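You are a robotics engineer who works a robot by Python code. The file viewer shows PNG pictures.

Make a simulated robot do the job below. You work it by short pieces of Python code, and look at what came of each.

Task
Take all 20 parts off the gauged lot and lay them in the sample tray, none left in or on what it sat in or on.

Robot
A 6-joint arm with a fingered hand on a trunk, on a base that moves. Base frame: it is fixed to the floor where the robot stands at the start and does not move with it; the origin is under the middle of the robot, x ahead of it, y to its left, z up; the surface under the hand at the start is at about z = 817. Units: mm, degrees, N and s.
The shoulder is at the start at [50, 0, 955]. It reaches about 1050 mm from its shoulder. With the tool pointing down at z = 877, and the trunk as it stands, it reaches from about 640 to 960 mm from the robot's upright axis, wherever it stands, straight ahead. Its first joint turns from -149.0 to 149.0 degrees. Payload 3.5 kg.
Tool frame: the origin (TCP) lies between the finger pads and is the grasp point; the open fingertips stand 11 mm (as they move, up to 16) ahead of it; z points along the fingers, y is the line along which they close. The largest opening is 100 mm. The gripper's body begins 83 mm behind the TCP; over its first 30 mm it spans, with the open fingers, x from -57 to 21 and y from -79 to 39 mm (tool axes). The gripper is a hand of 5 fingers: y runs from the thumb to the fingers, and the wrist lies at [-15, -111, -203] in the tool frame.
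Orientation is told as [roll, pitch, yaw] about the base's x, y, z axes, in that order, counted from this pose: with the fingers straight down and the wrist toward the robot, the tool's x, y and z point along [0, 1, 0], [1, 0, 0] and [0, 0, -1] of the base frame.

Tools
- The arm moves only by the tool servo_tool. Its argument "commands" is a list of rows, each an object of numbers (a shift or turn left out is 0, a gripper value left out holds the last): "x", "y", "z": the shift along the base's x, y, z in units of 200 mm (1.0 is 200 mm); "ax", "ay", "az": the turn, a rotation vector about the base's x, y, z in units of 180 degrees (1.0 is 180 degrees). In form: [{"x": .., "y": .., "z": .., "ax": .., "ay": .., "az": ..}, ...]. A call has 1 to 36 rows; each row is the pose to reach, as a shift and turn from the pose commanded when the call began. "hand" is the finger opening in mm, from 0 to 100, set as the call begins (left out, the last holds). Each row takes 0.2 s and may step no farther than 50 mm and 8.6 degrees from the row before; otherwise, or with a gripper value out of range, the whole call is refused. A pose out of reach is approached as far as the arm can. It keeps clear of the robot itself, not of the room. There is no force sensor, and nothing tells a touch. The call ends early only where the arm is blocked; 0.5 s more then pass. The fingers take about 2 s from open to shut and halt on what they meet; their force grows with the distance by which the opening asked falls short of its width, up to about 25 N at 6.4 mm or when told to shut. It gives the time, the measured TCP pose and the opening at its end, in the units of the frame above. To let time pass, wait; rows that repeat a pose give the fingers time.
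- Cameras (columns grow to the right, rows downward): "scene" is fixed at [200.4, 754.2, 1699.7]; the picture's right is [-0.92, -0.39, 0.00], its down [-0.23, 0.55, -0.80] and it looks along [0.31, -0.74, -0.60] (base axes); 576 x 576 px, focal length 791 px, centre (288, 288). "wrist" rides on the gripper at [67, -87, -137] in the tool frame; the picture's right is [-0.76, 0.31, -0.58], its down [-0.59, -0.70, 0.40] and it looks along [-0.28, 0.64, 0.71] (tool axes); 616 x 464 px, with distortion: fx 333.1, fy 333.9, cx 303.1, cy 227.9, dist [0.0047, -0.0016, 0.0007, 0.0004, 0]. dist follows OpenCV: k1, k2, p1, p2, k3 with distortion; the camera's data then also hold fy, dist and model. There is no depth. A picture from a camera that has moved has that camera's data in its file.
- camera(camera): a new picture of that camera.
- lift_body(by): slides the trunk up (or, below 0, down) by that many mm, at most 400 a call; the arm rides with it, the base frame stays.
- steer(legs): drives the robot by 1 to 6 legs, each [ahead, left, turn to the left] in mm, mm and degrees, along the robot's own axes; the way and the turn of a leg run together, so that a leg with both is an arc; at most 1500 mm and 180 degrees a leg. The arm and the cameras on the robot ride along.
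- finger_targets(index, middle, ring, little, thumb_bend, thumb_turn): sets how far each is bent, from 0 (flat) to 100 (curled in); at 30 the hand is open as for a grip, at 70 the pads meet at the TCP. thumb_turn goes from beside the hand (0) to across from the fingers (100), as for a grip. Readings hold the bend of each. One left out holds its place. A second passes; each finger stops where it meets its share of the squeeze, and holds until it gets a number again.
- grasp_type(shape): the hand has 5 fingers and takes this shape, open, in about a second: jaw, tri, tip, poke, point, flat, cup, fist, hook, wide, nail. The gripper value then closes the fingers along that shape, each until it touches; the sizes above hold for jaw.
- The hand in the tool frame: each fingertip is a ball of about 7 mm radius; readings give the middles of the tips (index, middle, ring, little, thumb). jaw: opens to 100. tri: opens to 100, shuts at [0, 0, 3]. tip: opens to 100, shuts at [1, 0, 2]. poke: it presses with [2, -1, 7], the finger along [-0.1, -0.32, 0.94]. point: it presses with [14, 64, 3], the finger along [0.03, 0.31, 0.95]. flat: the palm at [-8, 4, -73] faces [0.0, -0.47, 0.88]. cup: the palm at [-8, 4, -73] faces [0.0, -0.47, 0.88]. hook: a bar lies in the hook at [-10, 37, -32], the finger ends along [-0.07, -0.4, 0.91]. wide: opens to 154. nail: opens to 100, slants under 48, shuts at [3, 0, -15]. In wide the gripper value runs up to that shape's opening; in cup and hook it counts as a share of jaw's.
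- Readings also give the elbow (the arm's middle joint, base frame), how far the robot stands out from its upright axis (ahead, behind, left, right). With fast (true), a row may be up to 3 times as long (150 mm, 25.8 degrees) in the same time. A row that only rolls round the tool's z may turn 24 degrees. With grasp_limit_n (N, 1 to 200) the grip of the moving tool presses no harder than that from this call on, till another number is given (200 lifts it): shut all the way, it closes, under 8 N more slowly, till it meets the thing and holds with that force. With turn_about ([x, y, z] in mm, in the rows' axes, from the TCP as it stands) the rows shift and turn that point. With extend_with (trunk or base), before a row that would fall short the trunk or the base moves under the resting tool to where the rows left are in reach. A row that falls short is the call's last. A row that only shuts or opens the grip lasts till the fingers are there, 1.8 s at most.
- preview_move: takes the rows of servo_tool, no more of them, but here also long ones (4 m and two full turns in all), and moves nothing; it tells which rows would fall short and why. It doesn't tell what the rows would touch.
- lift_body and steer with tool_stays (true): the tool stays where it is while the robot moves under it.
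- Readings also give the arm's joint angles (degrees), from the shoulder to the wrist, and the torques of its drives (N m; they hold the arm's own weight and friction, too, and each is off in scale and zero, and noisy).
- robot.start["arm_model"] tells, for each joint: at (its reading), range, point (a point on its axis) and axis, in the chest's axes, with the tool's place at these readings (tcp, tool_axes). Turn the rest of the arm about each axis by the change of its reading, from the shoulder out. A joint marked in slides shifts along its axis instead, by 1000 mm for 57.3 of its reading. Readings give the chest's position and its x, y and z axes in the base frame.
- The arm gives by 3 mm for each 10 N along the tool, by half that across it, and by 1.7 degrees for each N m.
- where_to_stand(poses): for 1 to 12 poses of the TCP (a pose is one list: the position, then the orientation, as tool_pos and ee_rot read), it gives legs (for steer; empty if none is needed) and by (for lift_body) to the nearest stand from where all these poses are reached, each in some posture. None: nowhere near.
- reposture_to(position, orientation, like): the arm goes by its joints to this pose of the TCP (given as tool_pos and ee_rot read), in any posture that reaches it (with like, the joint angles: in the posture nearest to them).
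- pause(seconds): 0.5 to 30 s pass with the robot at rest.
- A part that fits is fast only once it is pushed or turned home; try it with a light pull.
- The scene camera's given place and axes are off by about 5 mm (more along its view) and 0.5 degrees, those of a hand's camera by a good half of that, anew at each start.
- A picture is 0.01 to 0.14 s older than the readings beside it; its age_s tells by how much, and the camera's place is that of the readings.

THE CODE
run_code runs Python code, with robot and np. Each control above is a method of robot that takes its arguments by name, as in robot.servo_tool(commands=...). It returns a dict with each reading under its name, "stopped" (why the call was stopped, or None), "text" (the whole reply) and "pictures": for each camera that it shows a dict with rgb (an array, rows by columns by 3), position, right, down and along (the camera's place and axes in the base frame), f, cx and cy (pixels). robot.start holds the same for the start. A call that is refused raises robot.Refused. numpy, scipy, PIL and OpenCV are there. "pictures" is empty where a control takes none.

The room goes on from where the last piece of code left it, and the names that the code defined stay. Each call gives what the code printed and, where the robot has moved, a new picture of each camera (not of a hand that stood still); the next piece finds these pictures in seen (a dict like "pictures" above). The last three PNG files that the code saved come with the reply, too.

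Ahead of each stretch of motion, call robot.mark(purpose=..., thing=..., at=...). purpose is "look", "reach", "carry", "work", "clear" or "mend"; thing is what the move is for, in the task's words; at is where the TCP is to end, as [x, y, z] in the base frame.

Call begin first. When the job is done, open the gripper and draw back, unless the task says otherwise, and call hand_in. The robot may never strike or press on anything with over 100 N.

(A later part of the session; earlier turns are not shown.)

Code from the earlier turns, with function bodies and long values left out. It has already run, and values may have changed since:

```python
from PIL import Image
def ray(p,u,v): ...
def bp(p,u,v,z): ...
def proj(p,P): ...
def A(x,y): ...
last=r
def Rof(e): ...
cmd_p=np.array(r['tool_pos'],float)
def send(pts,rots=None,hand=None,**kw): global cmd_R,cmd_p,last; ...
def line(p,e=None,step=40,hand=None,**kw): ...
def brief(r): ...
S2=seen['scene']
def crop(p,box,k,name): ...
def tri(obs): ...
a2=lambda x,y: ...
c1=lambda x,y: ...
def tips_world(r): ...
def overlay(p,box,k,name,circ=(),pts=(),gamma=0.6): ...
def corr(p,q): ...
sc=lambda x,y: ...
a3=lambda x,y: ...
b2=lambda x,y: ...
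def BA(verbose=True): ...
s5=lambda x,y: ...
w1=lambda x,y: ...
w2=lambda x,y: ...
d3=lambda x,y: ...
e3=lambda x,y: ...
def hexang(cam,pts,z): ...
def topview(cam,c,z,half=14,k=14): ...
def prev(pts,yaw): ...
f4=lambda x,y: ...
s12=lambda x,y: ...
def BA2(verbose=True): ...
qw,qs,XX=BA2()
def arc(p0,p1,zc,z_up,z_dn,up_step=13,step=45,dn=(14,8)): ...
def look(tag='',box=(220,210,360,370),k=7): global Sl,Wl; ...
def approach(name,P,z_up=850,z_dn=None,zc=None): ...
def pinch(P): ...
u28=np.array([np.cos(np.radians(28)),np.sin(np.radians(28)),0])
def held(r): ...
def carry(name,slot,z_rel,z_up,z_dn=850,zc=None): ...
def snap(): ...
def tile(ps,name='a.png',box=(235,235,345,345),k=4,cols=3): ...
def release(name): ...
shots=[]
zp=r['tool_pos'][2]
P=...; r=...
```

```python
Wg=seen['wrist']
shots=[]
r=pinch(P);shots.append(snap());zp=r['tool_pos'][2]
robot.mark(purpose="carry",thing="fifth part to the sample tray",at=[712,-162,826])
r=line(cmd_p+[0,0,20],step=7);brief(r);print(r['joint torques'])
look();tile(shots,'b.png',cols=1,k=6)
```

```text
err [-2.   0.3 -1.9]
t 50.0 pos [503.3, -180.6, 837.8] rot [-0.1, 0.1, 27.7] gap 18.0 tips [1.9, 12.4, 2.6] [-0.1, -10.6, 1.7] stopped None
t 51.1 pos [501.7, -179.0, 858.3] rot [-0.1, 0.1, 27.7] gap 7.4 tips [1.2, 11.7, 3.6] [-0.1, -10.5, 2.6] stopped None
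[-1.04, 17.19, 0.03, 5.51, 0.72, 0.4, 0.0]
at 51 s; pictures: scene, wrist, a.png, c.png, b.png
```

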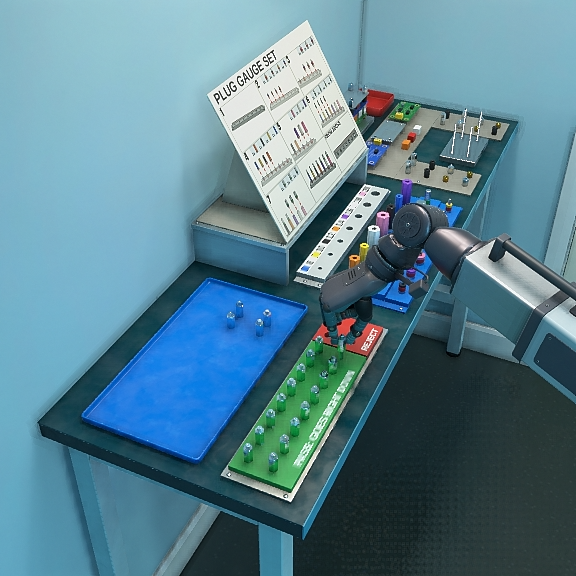

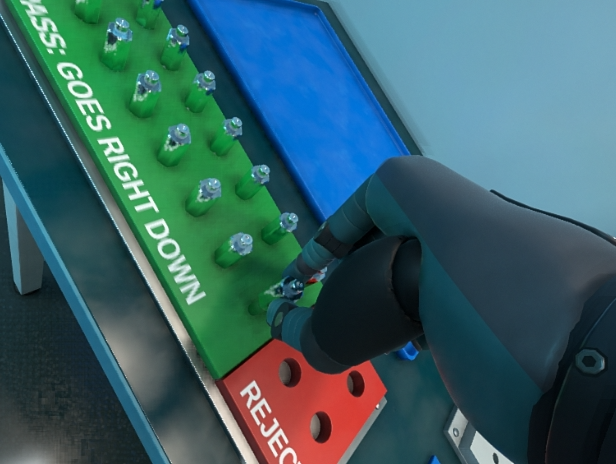

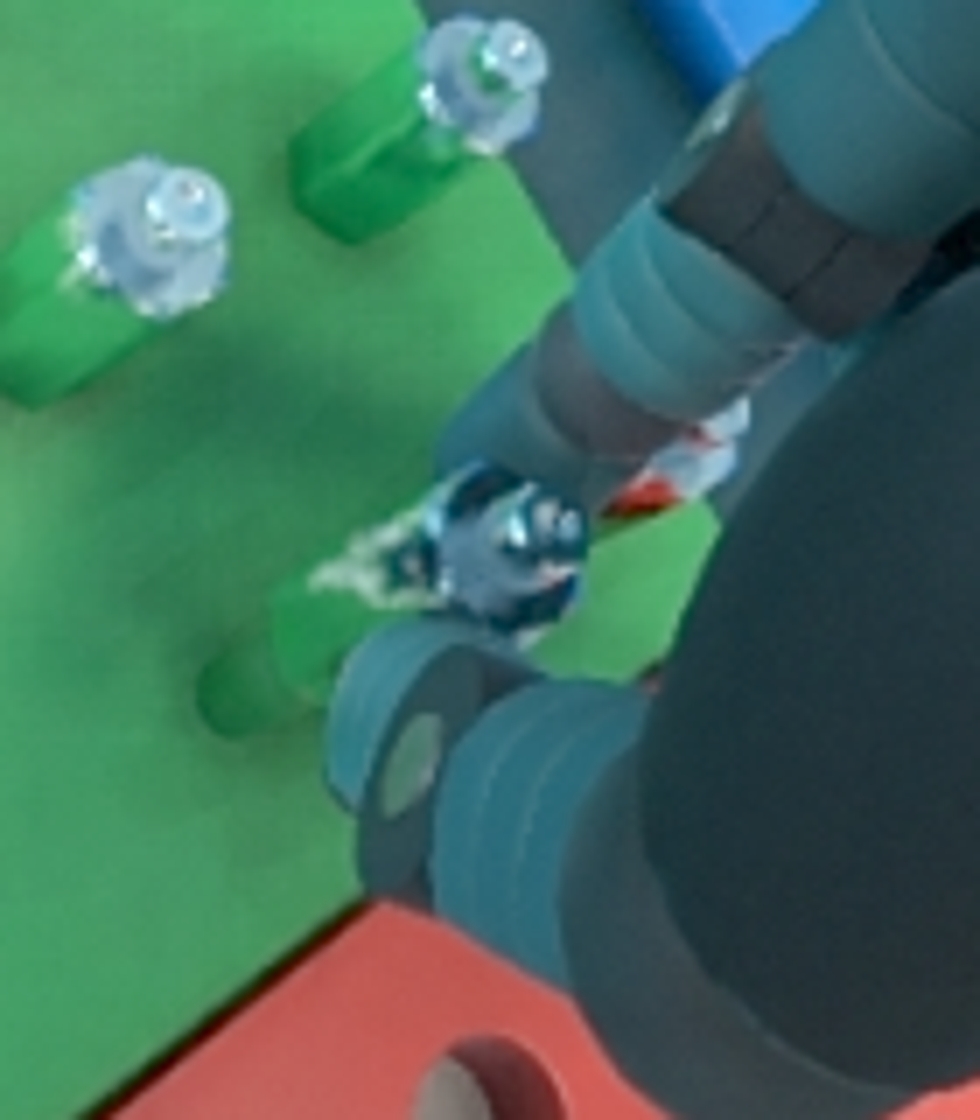

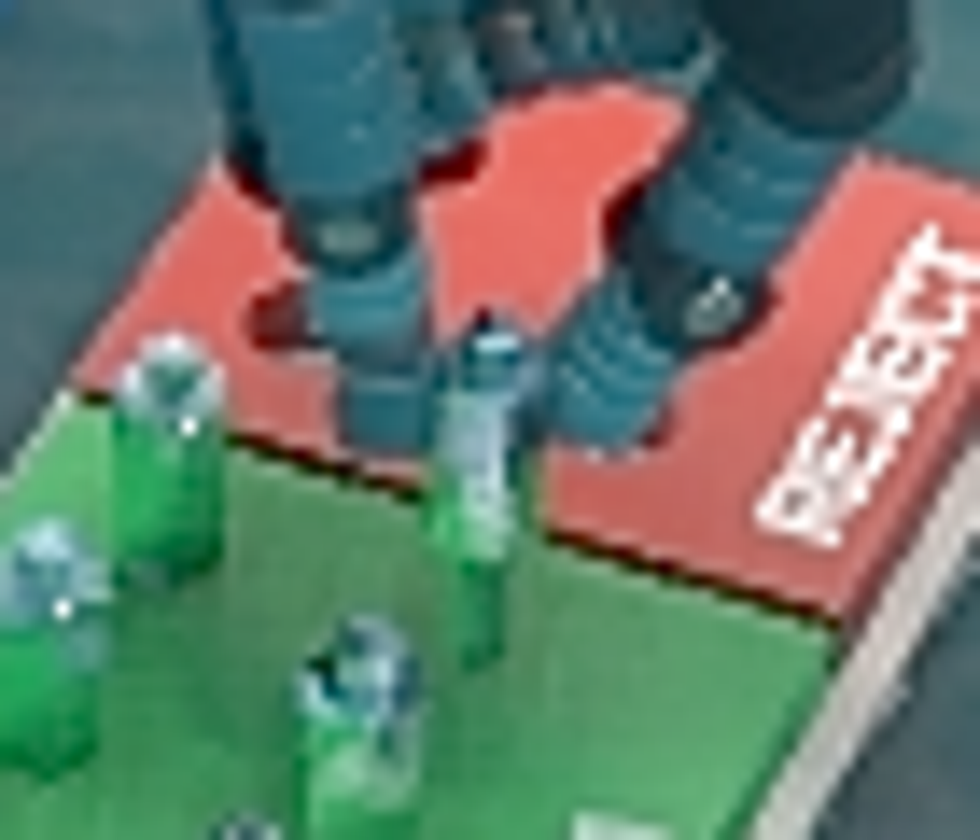

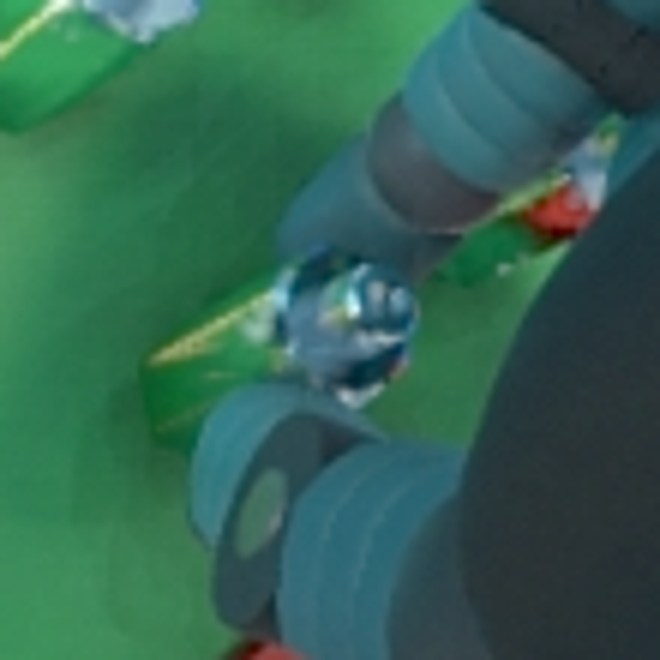

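```python
r=line([cmd_p[0],cmd_p[1],876],step=8);brief(r);print(r['joint torques'])
look(box=(200,220,340,380))
```

```text
t 52.1 pos [502.4, -180.7, 879.1] rot [-0.1, 0.1, 27.7] gap 7.4 tips [1.2, 11.7, 3.6] [-0.1, -10.5, 2.6] stopped None
[-1.31, 16.67, 0.1, 6.22, 0.71, 0.33, -0.04]
at 52 s; pictures: scene, wrist, a.png, c.png
```

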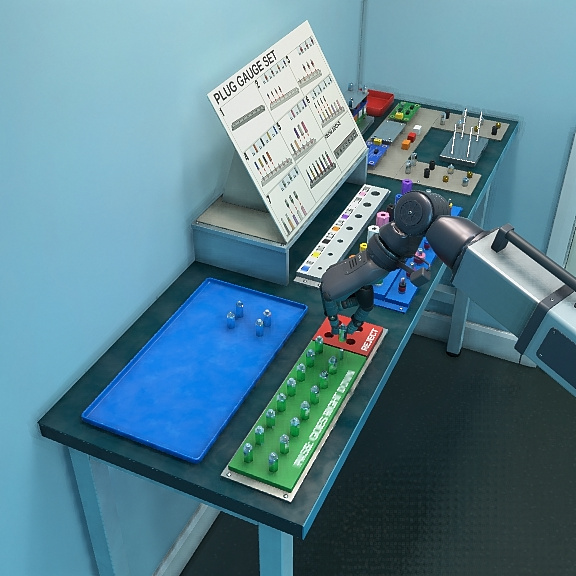

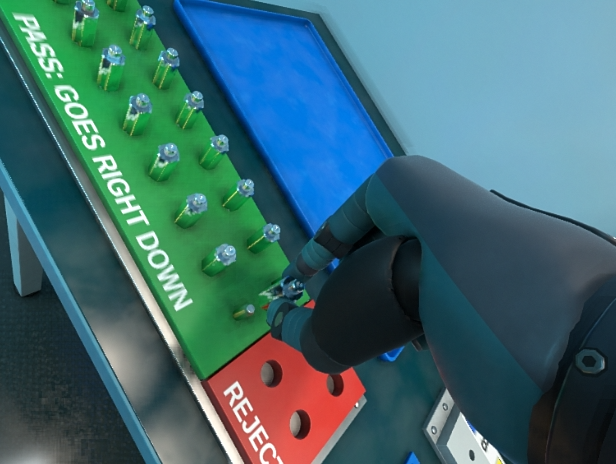

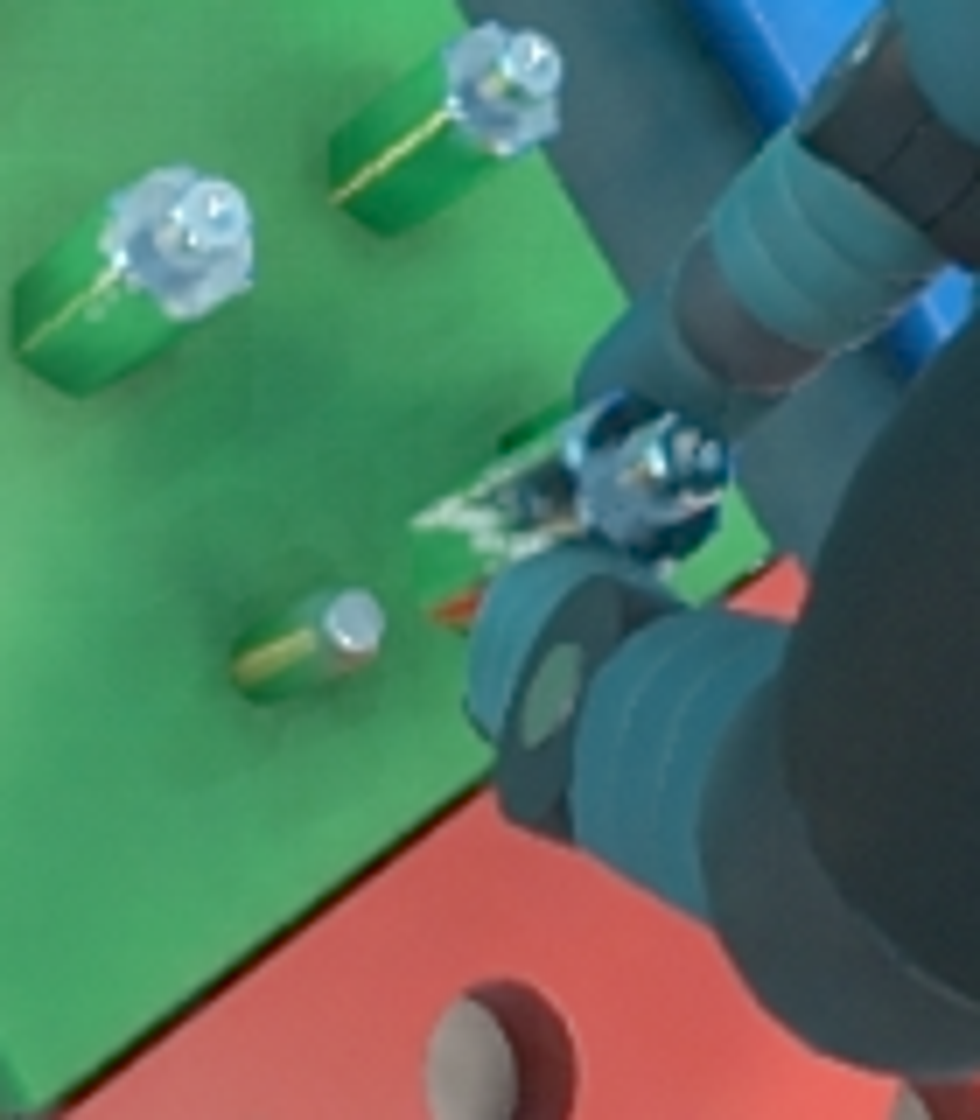

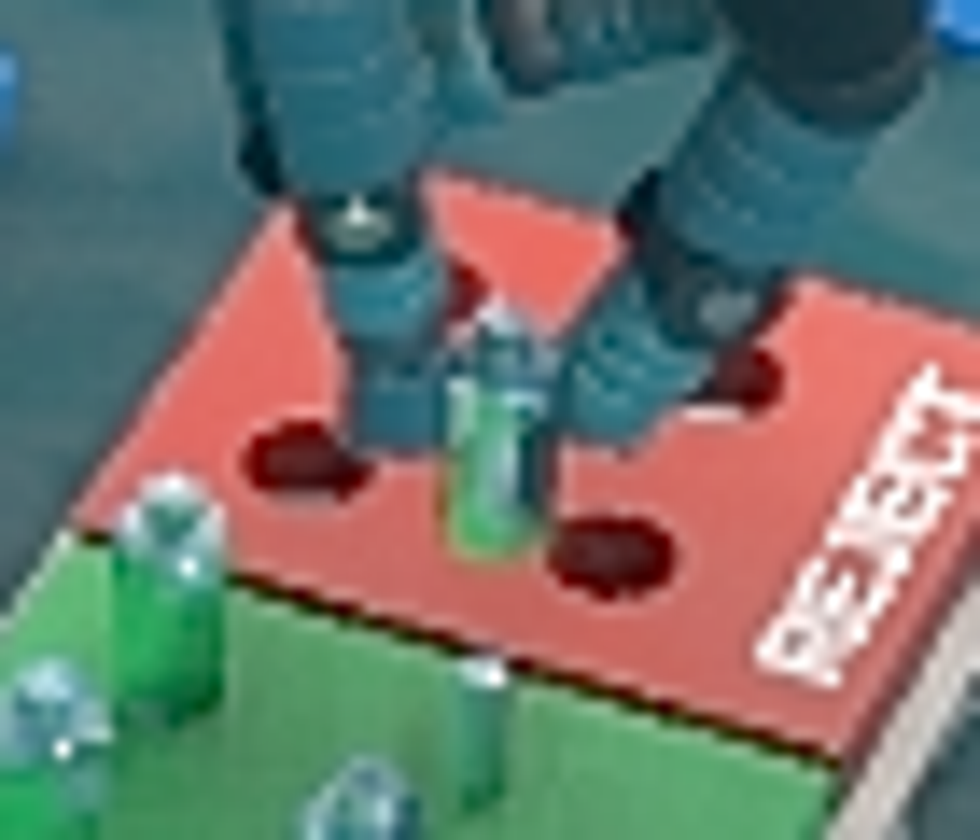

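```python
Wh=Wl
robot.mark(purpose="carry",thing="fifth part to the sample tray",at=[712,-162,826.7])
r=send(arc(cmd_p,[712,-162,826.0],878,876,850));brief(r)
shots=[snap()]
# grid
gk=[k for k in XX if k[0]=='G']
Am=np.array([[1,8-int(k[2]),1.*(k[1]=='f')] for k in gk]);Bm=np.array([XX[k][:2] for k in gk])
co=np.linalg.lstsq(Am,Bm,rcond=None)[0];print(co,np.abs(Am@co-Bm).max())
G={f'G{s_}{i}':np.r_[np.array([1,8-i,1.*(s_=='f')])@co,838.2] for i in range(8,0,-1) for s_ in 'nf'}
Whc=corr(Wh,qw);Sc=corr(S2,qs)
overlay(Whc,(40,0,310,290),5,'a.png',[],list(G.values()),gamma=.8)
overlay(Sc,(230,330,360,480),9,'b.png',[],list(G.values()),gamma=.8)
tile(shots,'c.png',cols=1,k=6)
```

```text
t 54.7 pos [711.1, -161.3, 825.9] rot [-0.1, 0.1, 27.7] gap 7.4 tips [1.2, 11.7, 3.6] [-0.1, -10.5, 2.6] stopped None
[[ 502.02857489 -180.15797823]
 [   1.16732188   36.95256539]
 [  39.98980346   -1.17549684]] 0.2660894006262424
at 55 s; pictures: scene, wrist, a.png, b.png, c.png
```

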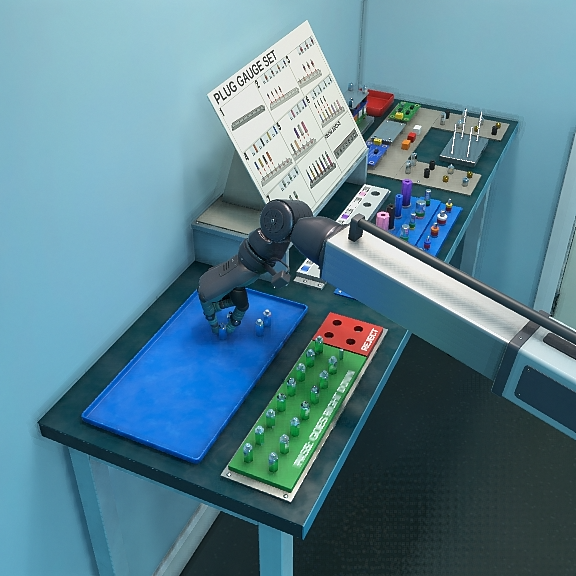

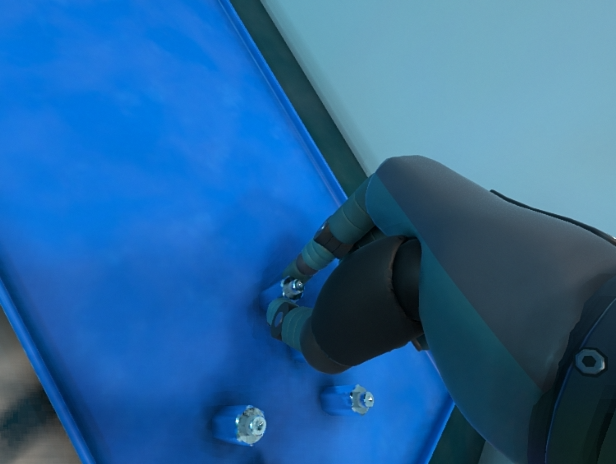

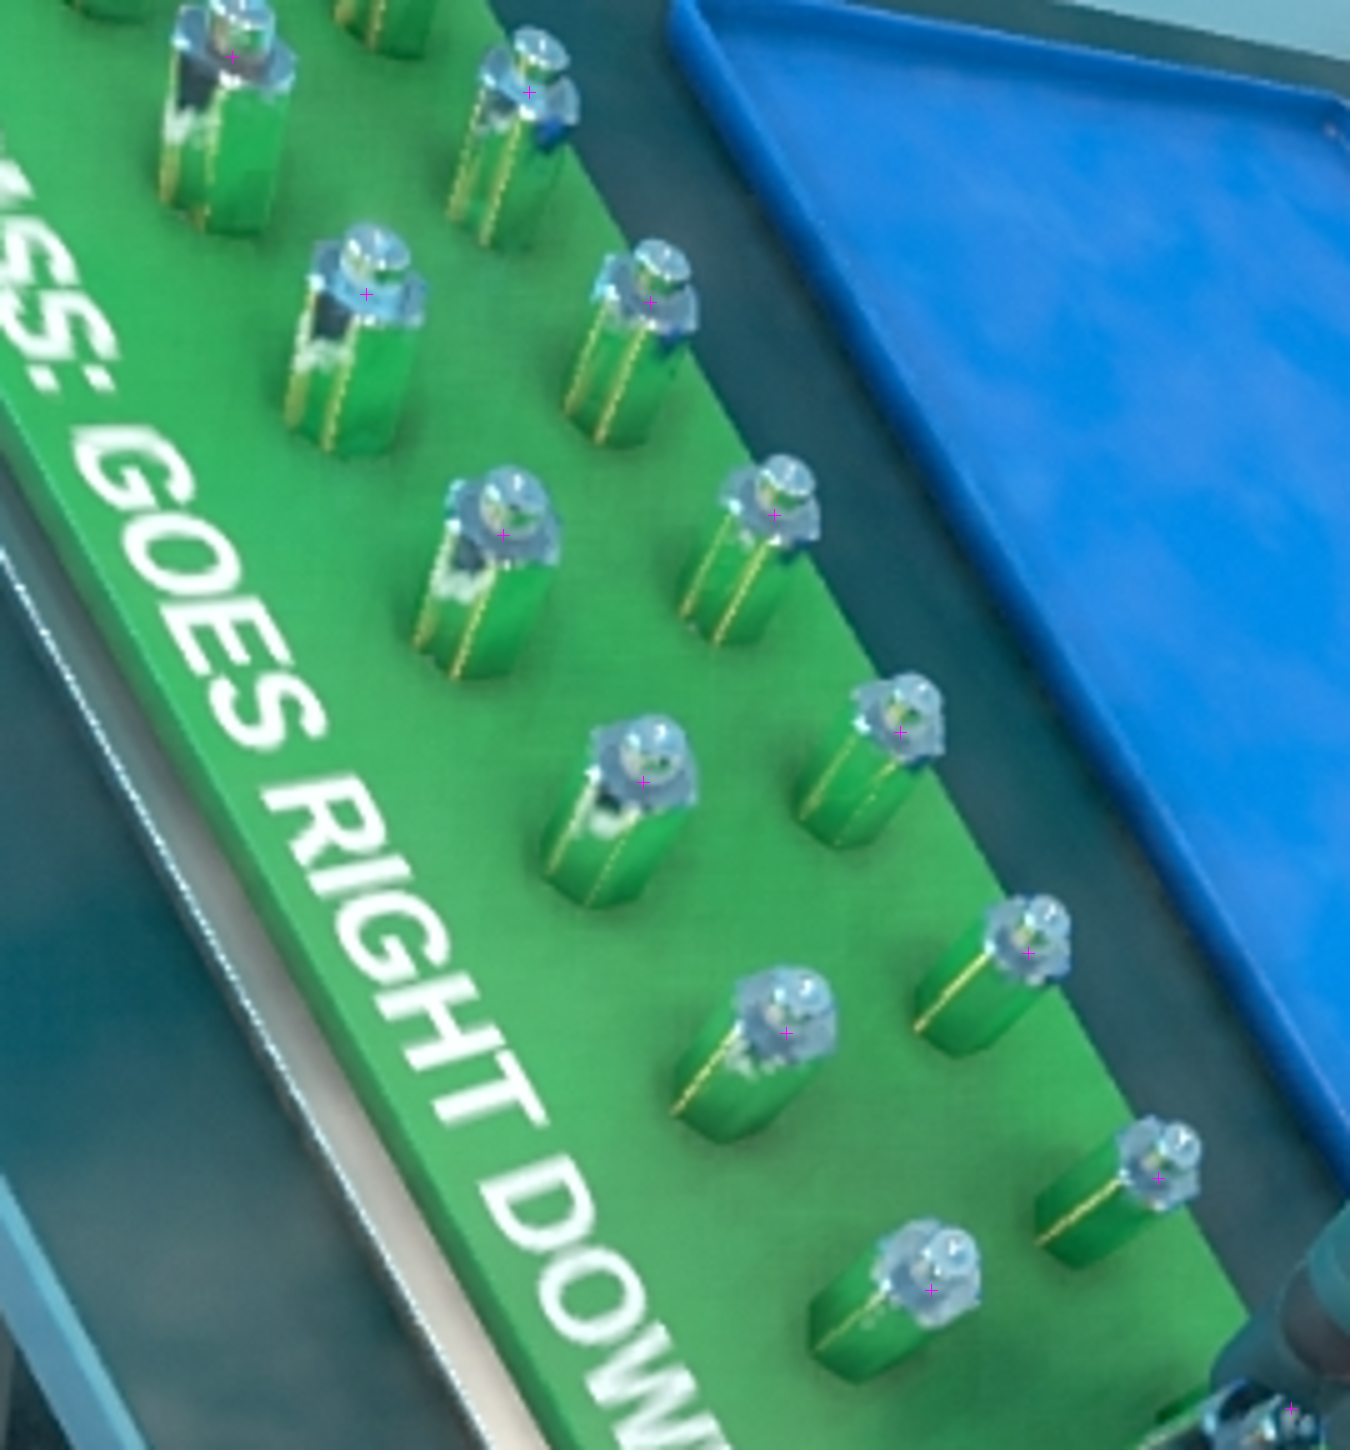

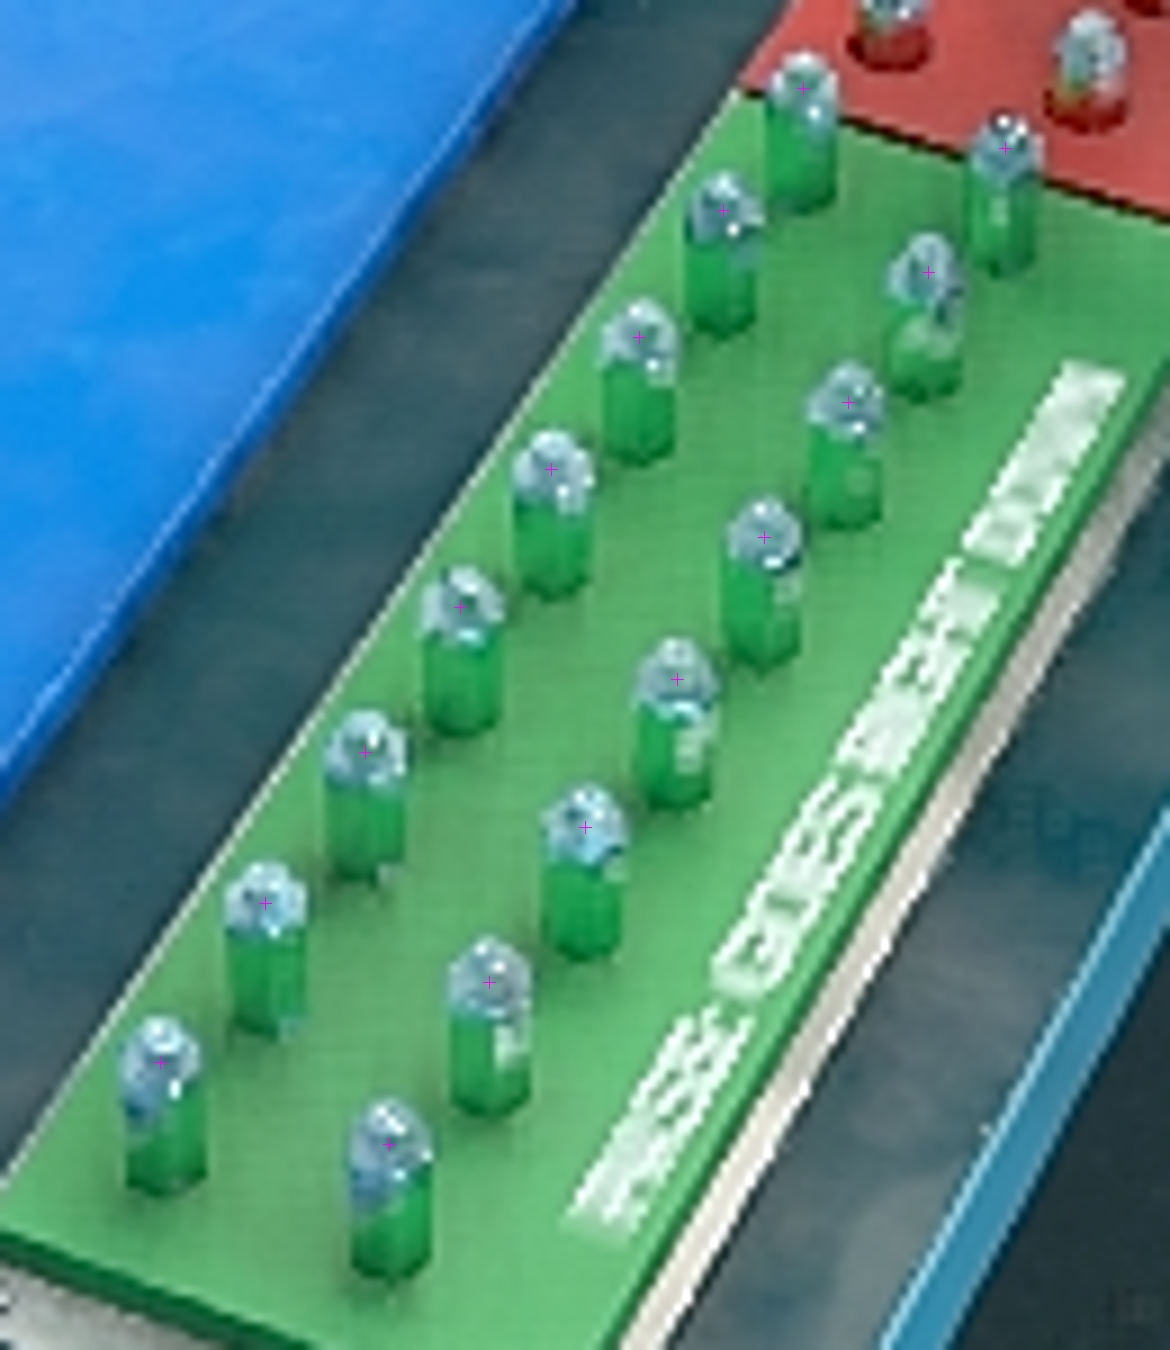

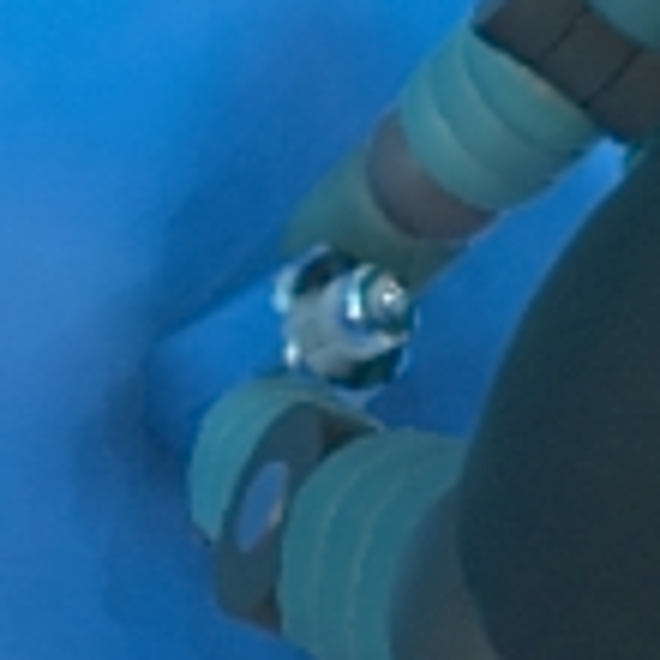

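```python
order=[f'G{s_}{i}' for i in range(8,0,-1) for s_ in 'nf']
def slot(n):  # n = 1..20
    c=(n-1)//2
    return [710+0.9*c if n%2 else 655+0.9*c, (-228 if n%2 else -226)+32.5*c]
def cycle(n):
    """part n (5..20): approach, pinch, carry, release; returns False on any doubt"""
    k=order[n-5];name=f"part {n} of the gauged lot"
    P=G[k]+[0,0,-0.8]-1.2*u28
    r=approach(name,P,z_dn=863,zc=874);shots.append(snap())
    e=P-np.array(r['tool_pos'])
    if r['stopped'] or np.linalg.norm(e[:2])>3.2 or abs(e[2])>3.5: print('off',e);return False
    r=pinch(P);shots.append(snap());zp=r['tool_pos'][2]
    if not held(r): print('not held');return False
    r=carry(name,slot(n),zp-11.4,876,zc=878)
    if r['stopped'] or not held(r): shots.append(snap());print('carry problem');return False
    release(name);shots.append(snap())
    return True
shots=[]
release("fifth part");rel5=snap()
for n in (6,7):
    if not cycle(n): break
tile(shots+[rel5],cols=3,k=4)
```

```text
t 56.6 pos [711.0, -161.3, 826.0] rot [-0.1, 0.1, 27.7] gap 28.1 tips [0.0, 22.3, 3.5] [-0.1, -22.2, 2.7] stopped None
t 59.4 pos [542.3, -180.1, 835.0] rot [-0.1, 0.1, 27.7] gap 28.1 tips [0.0, 22.3, 3.5] [-0.1, -22.2, 2.7] stopped None
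err [-1.3 -1.8  2.4]
t 60.7 pos [541.9, -180.6, 835.0] rot [-0.1, 0.1, 27.6] gap 18.5 tips [0.3, 13.0, 3.5] [0.3, -10.3, 1.9] stopped None
t 63.4 pos [656.9, -160.1, 823.5] rot [-0.1, 0.1, 27.6] gap 12.9 tips [0.3, 13.0, 3.5] [0.3, -9.1, 3.1] stopped None
t 65.1 pos [656.9, -160.0, 823.0] rot [-0.1, 0.1, 27.7] gap 27.5 tips [0.1, 22.1, 2.6] [-0.3, -21.8, 2.8] stopped None
t 67.8 pos [505.2, -143.3, 836.1] rot [0.0, 0.1, 27.7] gap 26.6 tips [0.8, 21.6, 3.8] [-0.3, -21.8, 2.8] stopped None
err [-3.1 -0.5  1.3]
t 69.5 pos [504.0, -143.5, 836.8] rot [-0.1, 0.1, 27.7] gap 12.3 tips [0.7, 11.6, 3.4] [0.4, -11.0, 2.4] stopped None
t 73.0 pos [714.3, -129.7, 823.3] rot [-0.1, 0.1, 27.6] gap 9.3 tips [0.7, 11.6, 3.4] [-0.6, -10.0, 3.1] stopped None
t 74.7 pos [713.9, -129.8, 823.6] rot [-0.1, 0.1, 27.7] gap 28.9 tips [-0.5, 21.4, 3.4] [0.4, -22.8, 3.9] stopped None
at 75 s; pictures: scene, wrist, a.png
```

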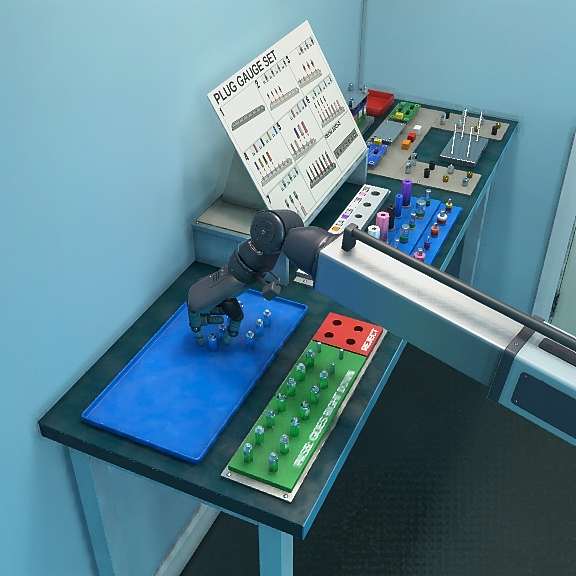

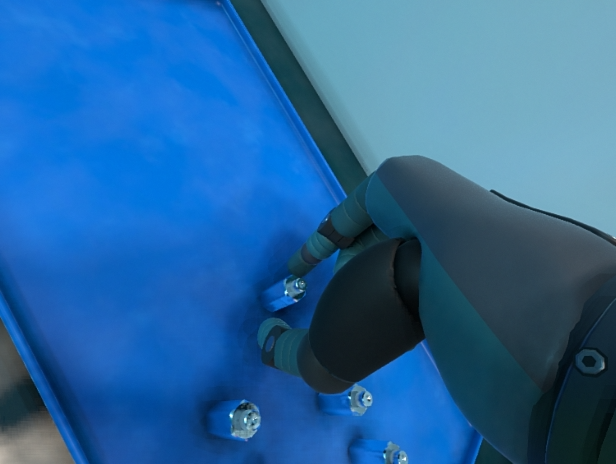

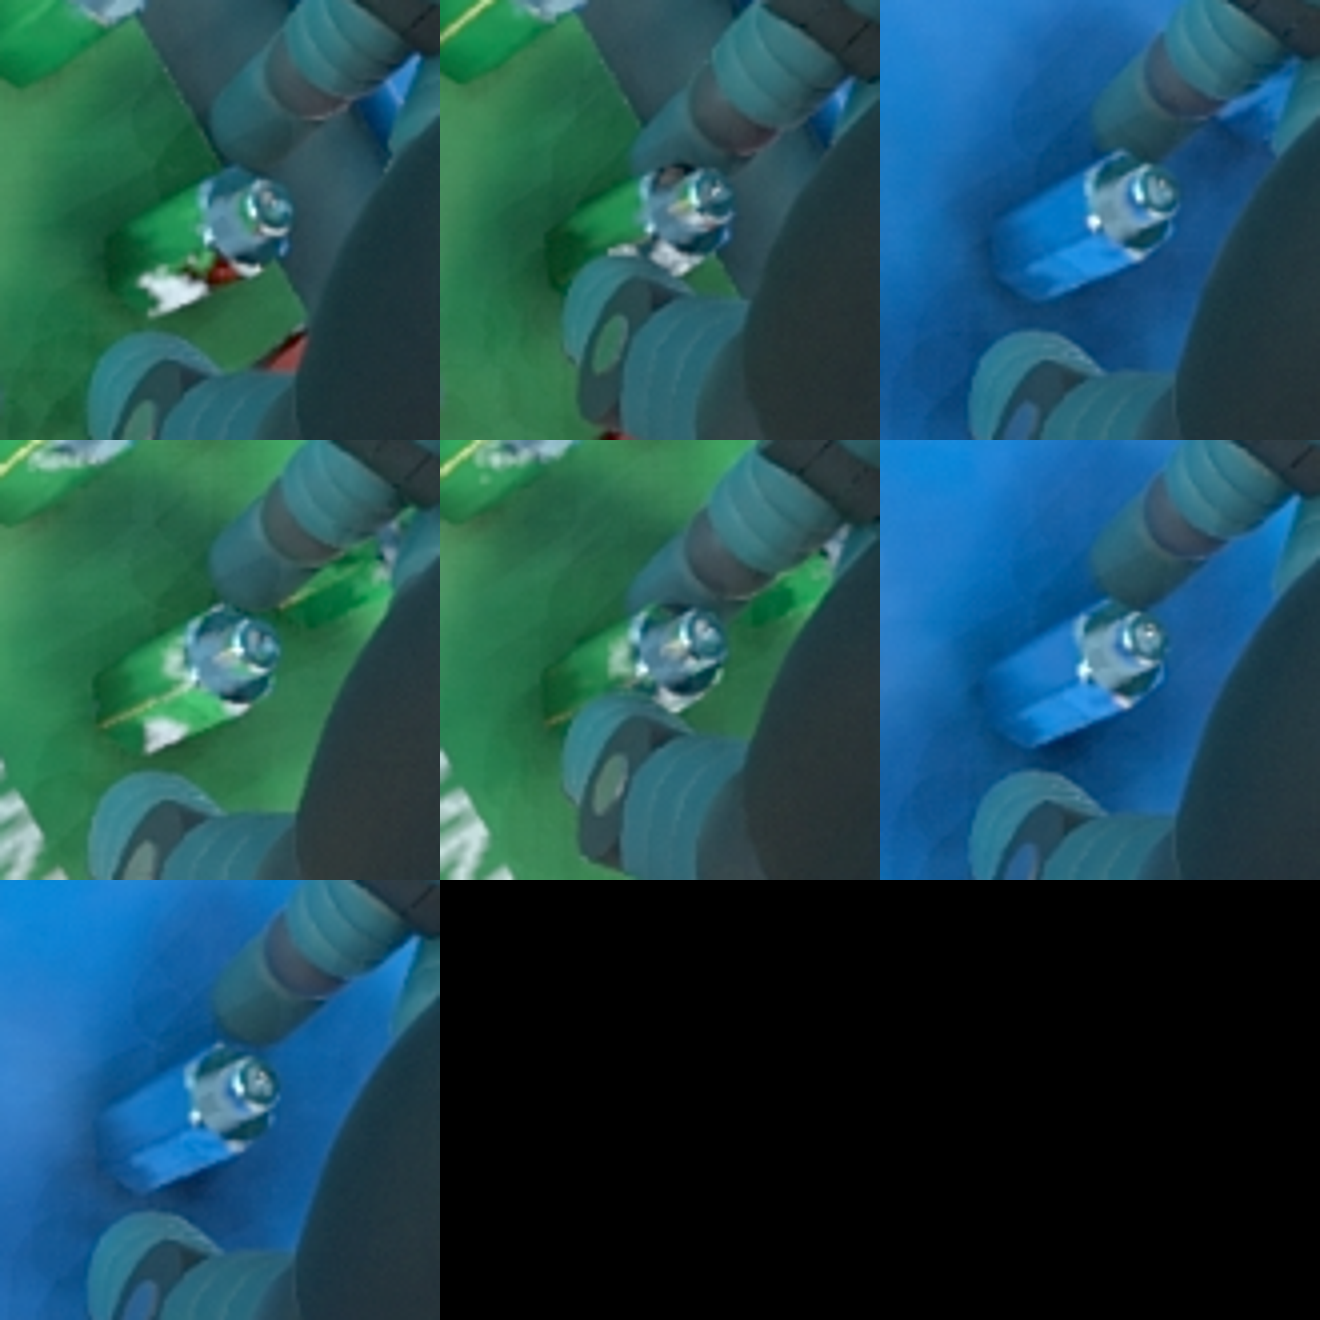

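```python
v28=np.array([-u28[1],u28[0],0])
def cycle(n):
    k=order[n-5];name=f"part {n} of the gauged lot"
    P=G[k]+[0,0,-0.8]-1.4*u28
    r=approach(name,P,z_dn=863,zc=874);shots.append(snap())
    e=P-np.array(r['tool_pos'])
    if r['stopped'] or abs(e@v28)>2.6 or abs(e@u28)>4 or abs(e[2])>3.5: print('off',e);return False
    r=pinch(P);shots.append(snap());zp=r['tool_pos'][2]
    if not held(r): print('not held');return False
    r=carry(name,slot(n),zp-10.8,876,zc=878)
    if r['stopped'] or not held(r): shots.append(snap());print('carry problem');return False
    release(name);shots.append(snap())
    return True
shots=[]
for n in (8,9,10,11):
    if not cycle(n): break
tile(shots,cols=3,k=3)
```

```text
t 77.5 pos [543.4, -143.0, 835.6] rot [-0.1, 0.1, 27.6] gap 28.9 tips [0.5, 22.1, 3.8] [0.4, -22.8, 3.9] stopped None
err [-1.5 -2.   1.8]
t 79.6 pos [543.3, -143.0, 835.9] rot [-0.1, 0.1, 27.7] gap 19.0 tips [1.7, 13.0, 3.0] [-0.5, -14.4, 3.0] stopped None
t 82.1 pos [658.6, -126.3, 827.6] rot [-0.2, -0.2, 27.6] gap 8.3 tips [1.0, 11.2, 3.3] [-0.1, -10.0, 2.3] stopped None
t 83.8 pos [658.7, -126.4, 824.2] rot [-0.2, 0.0, 27.6] gap 28.7 tips [0.5, 21.2, 4.3] [-0.2, -22.2, 2.4] stopped None
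t 86.7 pos [505.8, -106.8, 837.8] rot [-0.2, 0.0, 27.6] gap 28.5 tips [0.5, 21.2, 4.3] [-0.2, -22.2, 2.4] stopped None
err [-2.7 -0.1 -0.4]
t 88.6 pos [505.4, -107.1, 838.1] rot [-0.2, 0.0, 27.6] gap 6.7 tips [1.7, 12.0, 2.5] [0.5, -11.2, 3.1] stopped None
t 92.1 pos [715.9, -97.4, 825.9] rot [0.1, -0.2, 27.8] gap 8.0 tips [1.9, 11.6, 3.3] [0.6, -10.3, 3.3] stopped None
t 93.8 pos [715.9, -97.4, 826.0] rot [0.1, -0.2, 27.8] gap 30.7 tips [0.8, 21.8, 4.4] [-0.3, -23.4, 3.4] stopped None
t 96.5 pos [544.6, -106.8, 836.2] rot [0.1, -0.2, 27.8] gap 30.7 tips [0.8, 21.8, 4.4] [-0.3, -23.4, 3.4] stopped None
err [-1.5 -1.3  1.2]
t 98.8 pos [544.6, -106.7, 836.6] rot [0.1, -0.2, 27.8] gap 6.5 tips [1.1, 11.2, 3.1] [0.3, -12.0, 2.8] stopped None
t 101.4 pos [659.5, -94.9, 824.4] rot [0.1, -0.2, 27.8] gap 6.6 tips [1.1, 11.2, 3.1] [0.3, -12.0, 2.8] stopped None
t 103.3 pos [659.4, -95.0, 824.2] rot [0.1, -0.2, 27.8] gap 30.2 tips [0.6, 21.1, 3.6] [-1.8, -21.6, 2.5] stopped None
t 106.1 pos [505.9, -70.6, 835.9] rot [0.1, -0.2, 27.8] gap 30.2 tips [-0.2, 22.1, 3.8] [-1.8, -21.6, 2.5] stopped None
err [-1.6  0.6  1.5]
t 108.0 pos [505.7, -70.8, 835.9] rot [0.1, -0.2, 27.8] gap 19.9 tips [1.3, 13.8, 3.2] [-0.3, -9.5, 2.7] stopped None
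t 111.5 pos [715.9, -66.7, 824.5] rot [0.1, -0.2, 27.8] gap 6.9 tips [1.3, 13.8, 3.2] [0.8, -8.9, 3.5] stopped None
t 113.2 pos [715.7, -66.4, 824.4] rot [0.1, -0.2, 27.8] gap 30.1 tips [0.4, 22.1, 4.4] [0.2, -23.9, 2.5] stopped None
at 113 s; pictures: scene, wrist, a.png
```

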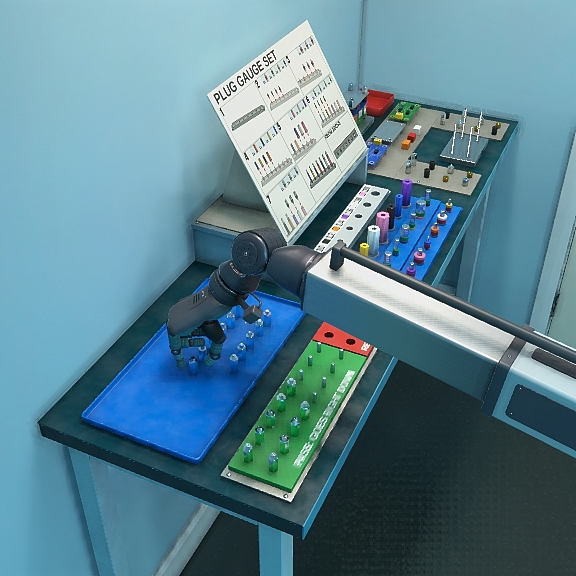

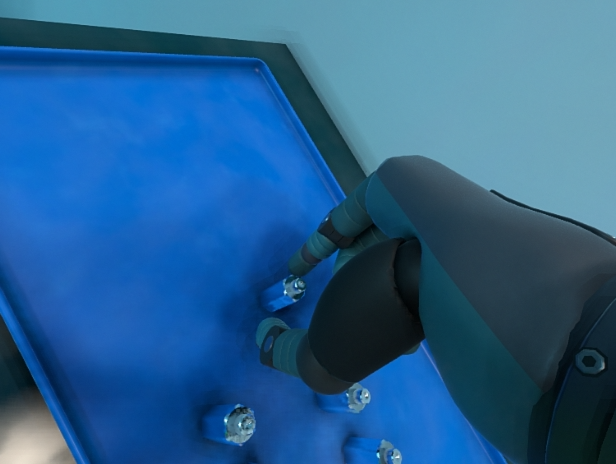

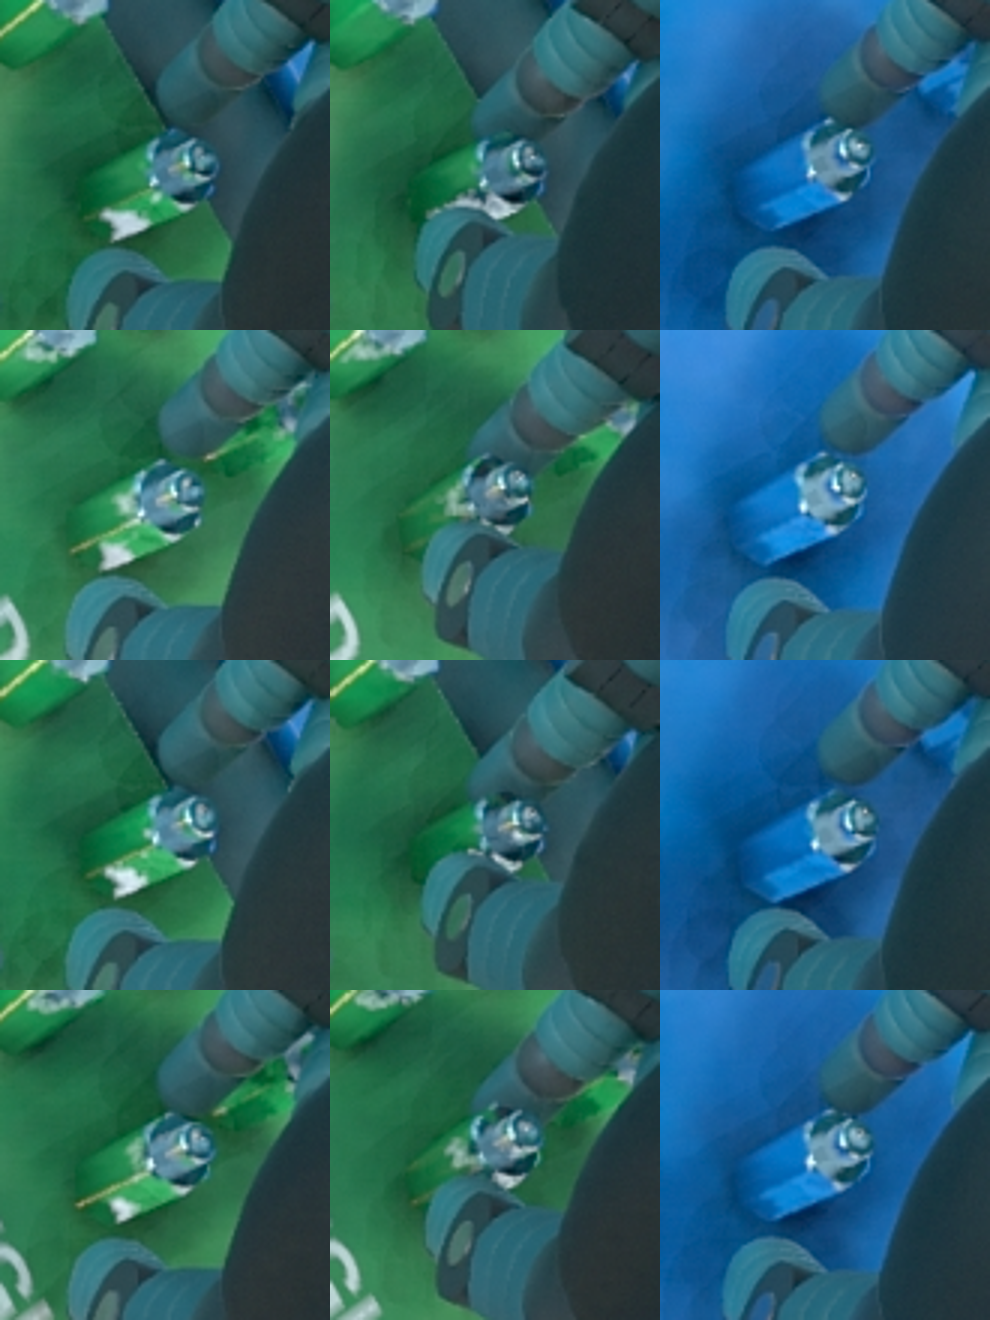

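```python
def pinch(P):
    print('err',(np.array(P)-np.array(last['tool_pos'])).round(1))
    r=send([cmd_p],hand=0,grasp_limit_n=10);brief(r)
    t=np.array(r['fingertips'])
    if t[0,1]-t[4,1]>25.5:
        r=send([cmd_p],hand=0);brief(r)
    return r
shots=[]
for n in (12,13,14,15,16):
    if not cycle(n): break
tile(shots,cols=3,k=3)
```

```text
t 115.9 pos [543.9, -69.5, 835.7] rot [0.1, -0.2, 27.8] gap 30.1 tips [0.4, 22.1, 4.4] [1.0, -22.7, 3.8] stopped None
err [ 0.4 -1.6  1.7]
t 118.2 pos [544.1, -70.2, 837.4] rot [0.1, -0.2, 27.8] gap 18.7 tips [0.6, 12.8, 2.4] [-0.4, -10.0, 2.8] stopped None
t 120.9 pos [660.6, -62.3, 825.6] rot [0.1, -0.2, 27.8] gap 19.9 tips [0.8, 15.0, 3.1] [-0.3, -7.9, 1.5] stopped None
t 122.4 pos [660.6, -62.4, 825.8] rot [0.1, -0.2, 27.8] gap 26.3 tips [-0.6, 23.2, 4.4] [-0.3, -20.8, 3.0] stopped None
t 125.2 pos [506.6, -32.9, 835.9] rot [0.1, -0.2, 27.8] gap 26.3 tips [0.8, 22.0, 3.8] [0.5, -22.3, 3.2] stopped None
err [-1.1 -0.1  1.5]
t 127.3 pos [506.1, -33.2, 835.9] rot [0.1, -0.2, 27.8] gap 15.8 tips [1.4, 13.1, 2.7] [-0.5, -10.1, 1.1] stopped None
t 130.5 pos [717.7, -30.9, 823.8] rot [0.1, -0.2, 27.8] gap 15.6 tips [0.8, 14.0, 3.0] [0.1, -9.0, 2.0] stopped None
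t 132.4 pos [717.6, -30.9, 823.9] rot [0.1, -0.2, 27.8] gap 27.1 tips [0.1, 21.2, 3.9] [-0.2, -22.1, 2.0] stopped None
t 135.1 pos [546.8, -33.2, 836.2] rot [0.1, -0.2, 27.8] gap 27.1 tips [0.1, 21.2, 3.9] [0.0, -21.2, 2.7] stopped None
err [-1.3 -1.   1.2]
t 136.8 pos [546.8, -33.1, 836.7] rot [0.1, -0.2, 27.8] gap 13.9 tips [0.8, 12.5, 2.6] [0.6, -15.4, 2.6] stopped None
t 137.5 pos [547.7, -33.4, 837.2] rot [0.1, -0.2, 27.8] gap 7.1 tips [0.7, 12.1, 3.5] [0.3, -10.3, 2.8] stopped None
t 140.2 pos [660.2, -30.8, 825.9] rot [0.1, -0.2, 27.8] gap 7.0 tips [1.1, 12.2, 3.1] [0.3, -10.3, 2.8] stopped None
t 142.1 pos [660.1, -30.8, 826.2] rot [0.1, -0.2, 27.8] gap 26.6 tips [0.0, 20.8, 3.9] [-1.1, -21.3, 2.6] stopped None
t 144.9 pos [508.3, 5.3, 839.0] rot [0.1, -0.2, 27.8] gap 26.6 tips [0.0, 20.8, 3.9] [-1.1, -21.3, 2.6] stopped None
err [-1.7 -1.4 -1.6]
t 147.0 pos [508.0, 4.9, 836.8] rot [0.1, -0.1, 27.8] gap 15.9 tips [1.4, 12.1, 2.6] [-0.6, -11.5, 2.9] stopped None
t 150.3 pos [719.1, 0.3, 825.2] rot [0.1, -0.2, 27.8] gap 16.0 tips [1.8, 13.9, 2.9] [1.5, -9.1, 2.7] stopped None
t 152.0 pos [719.0, 0.5, 825.1] rot [0.1, -0.2, 27.8] gap 34.6 tips [1.3, 23.3, 3.7] [0.2, -21.6, 3.0] stopped None
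t 154.8 pos [548.2, 2.7, 836.4] rot [0.1, -0.2, 27.8] gap 32.1 tips [0.0, 21.3, 4.0] [0.2, -21.6, 3.0] stopped None
err [-1.6  0.1  1. ]
t 156.5 pos [547.0, 2.1, 835.4] rot [0.1, -0.2, 27.8] gap 10.5 tips [-0.1, 14.0, 2.7] [0.6, -10.3, 2.5] stopped None
t 159.1 pos [662.9, 3.0, 824.3] rot [0.1, -0.2, 27.8] gap 6.8 tips [0.5, 12.9, 2.8] [-0.3, -9.2, 2.9] stopped None
t 160.8 pos [662.9, 3.0, 824.0] rot [0.1, -0.2, 27.8] gap 25.2 tips [-1.0, 22.5, 4.0] [0.2, -21.9, 2.6] stopped None
at 161 s; pictures: scene, wrist, a.png
```

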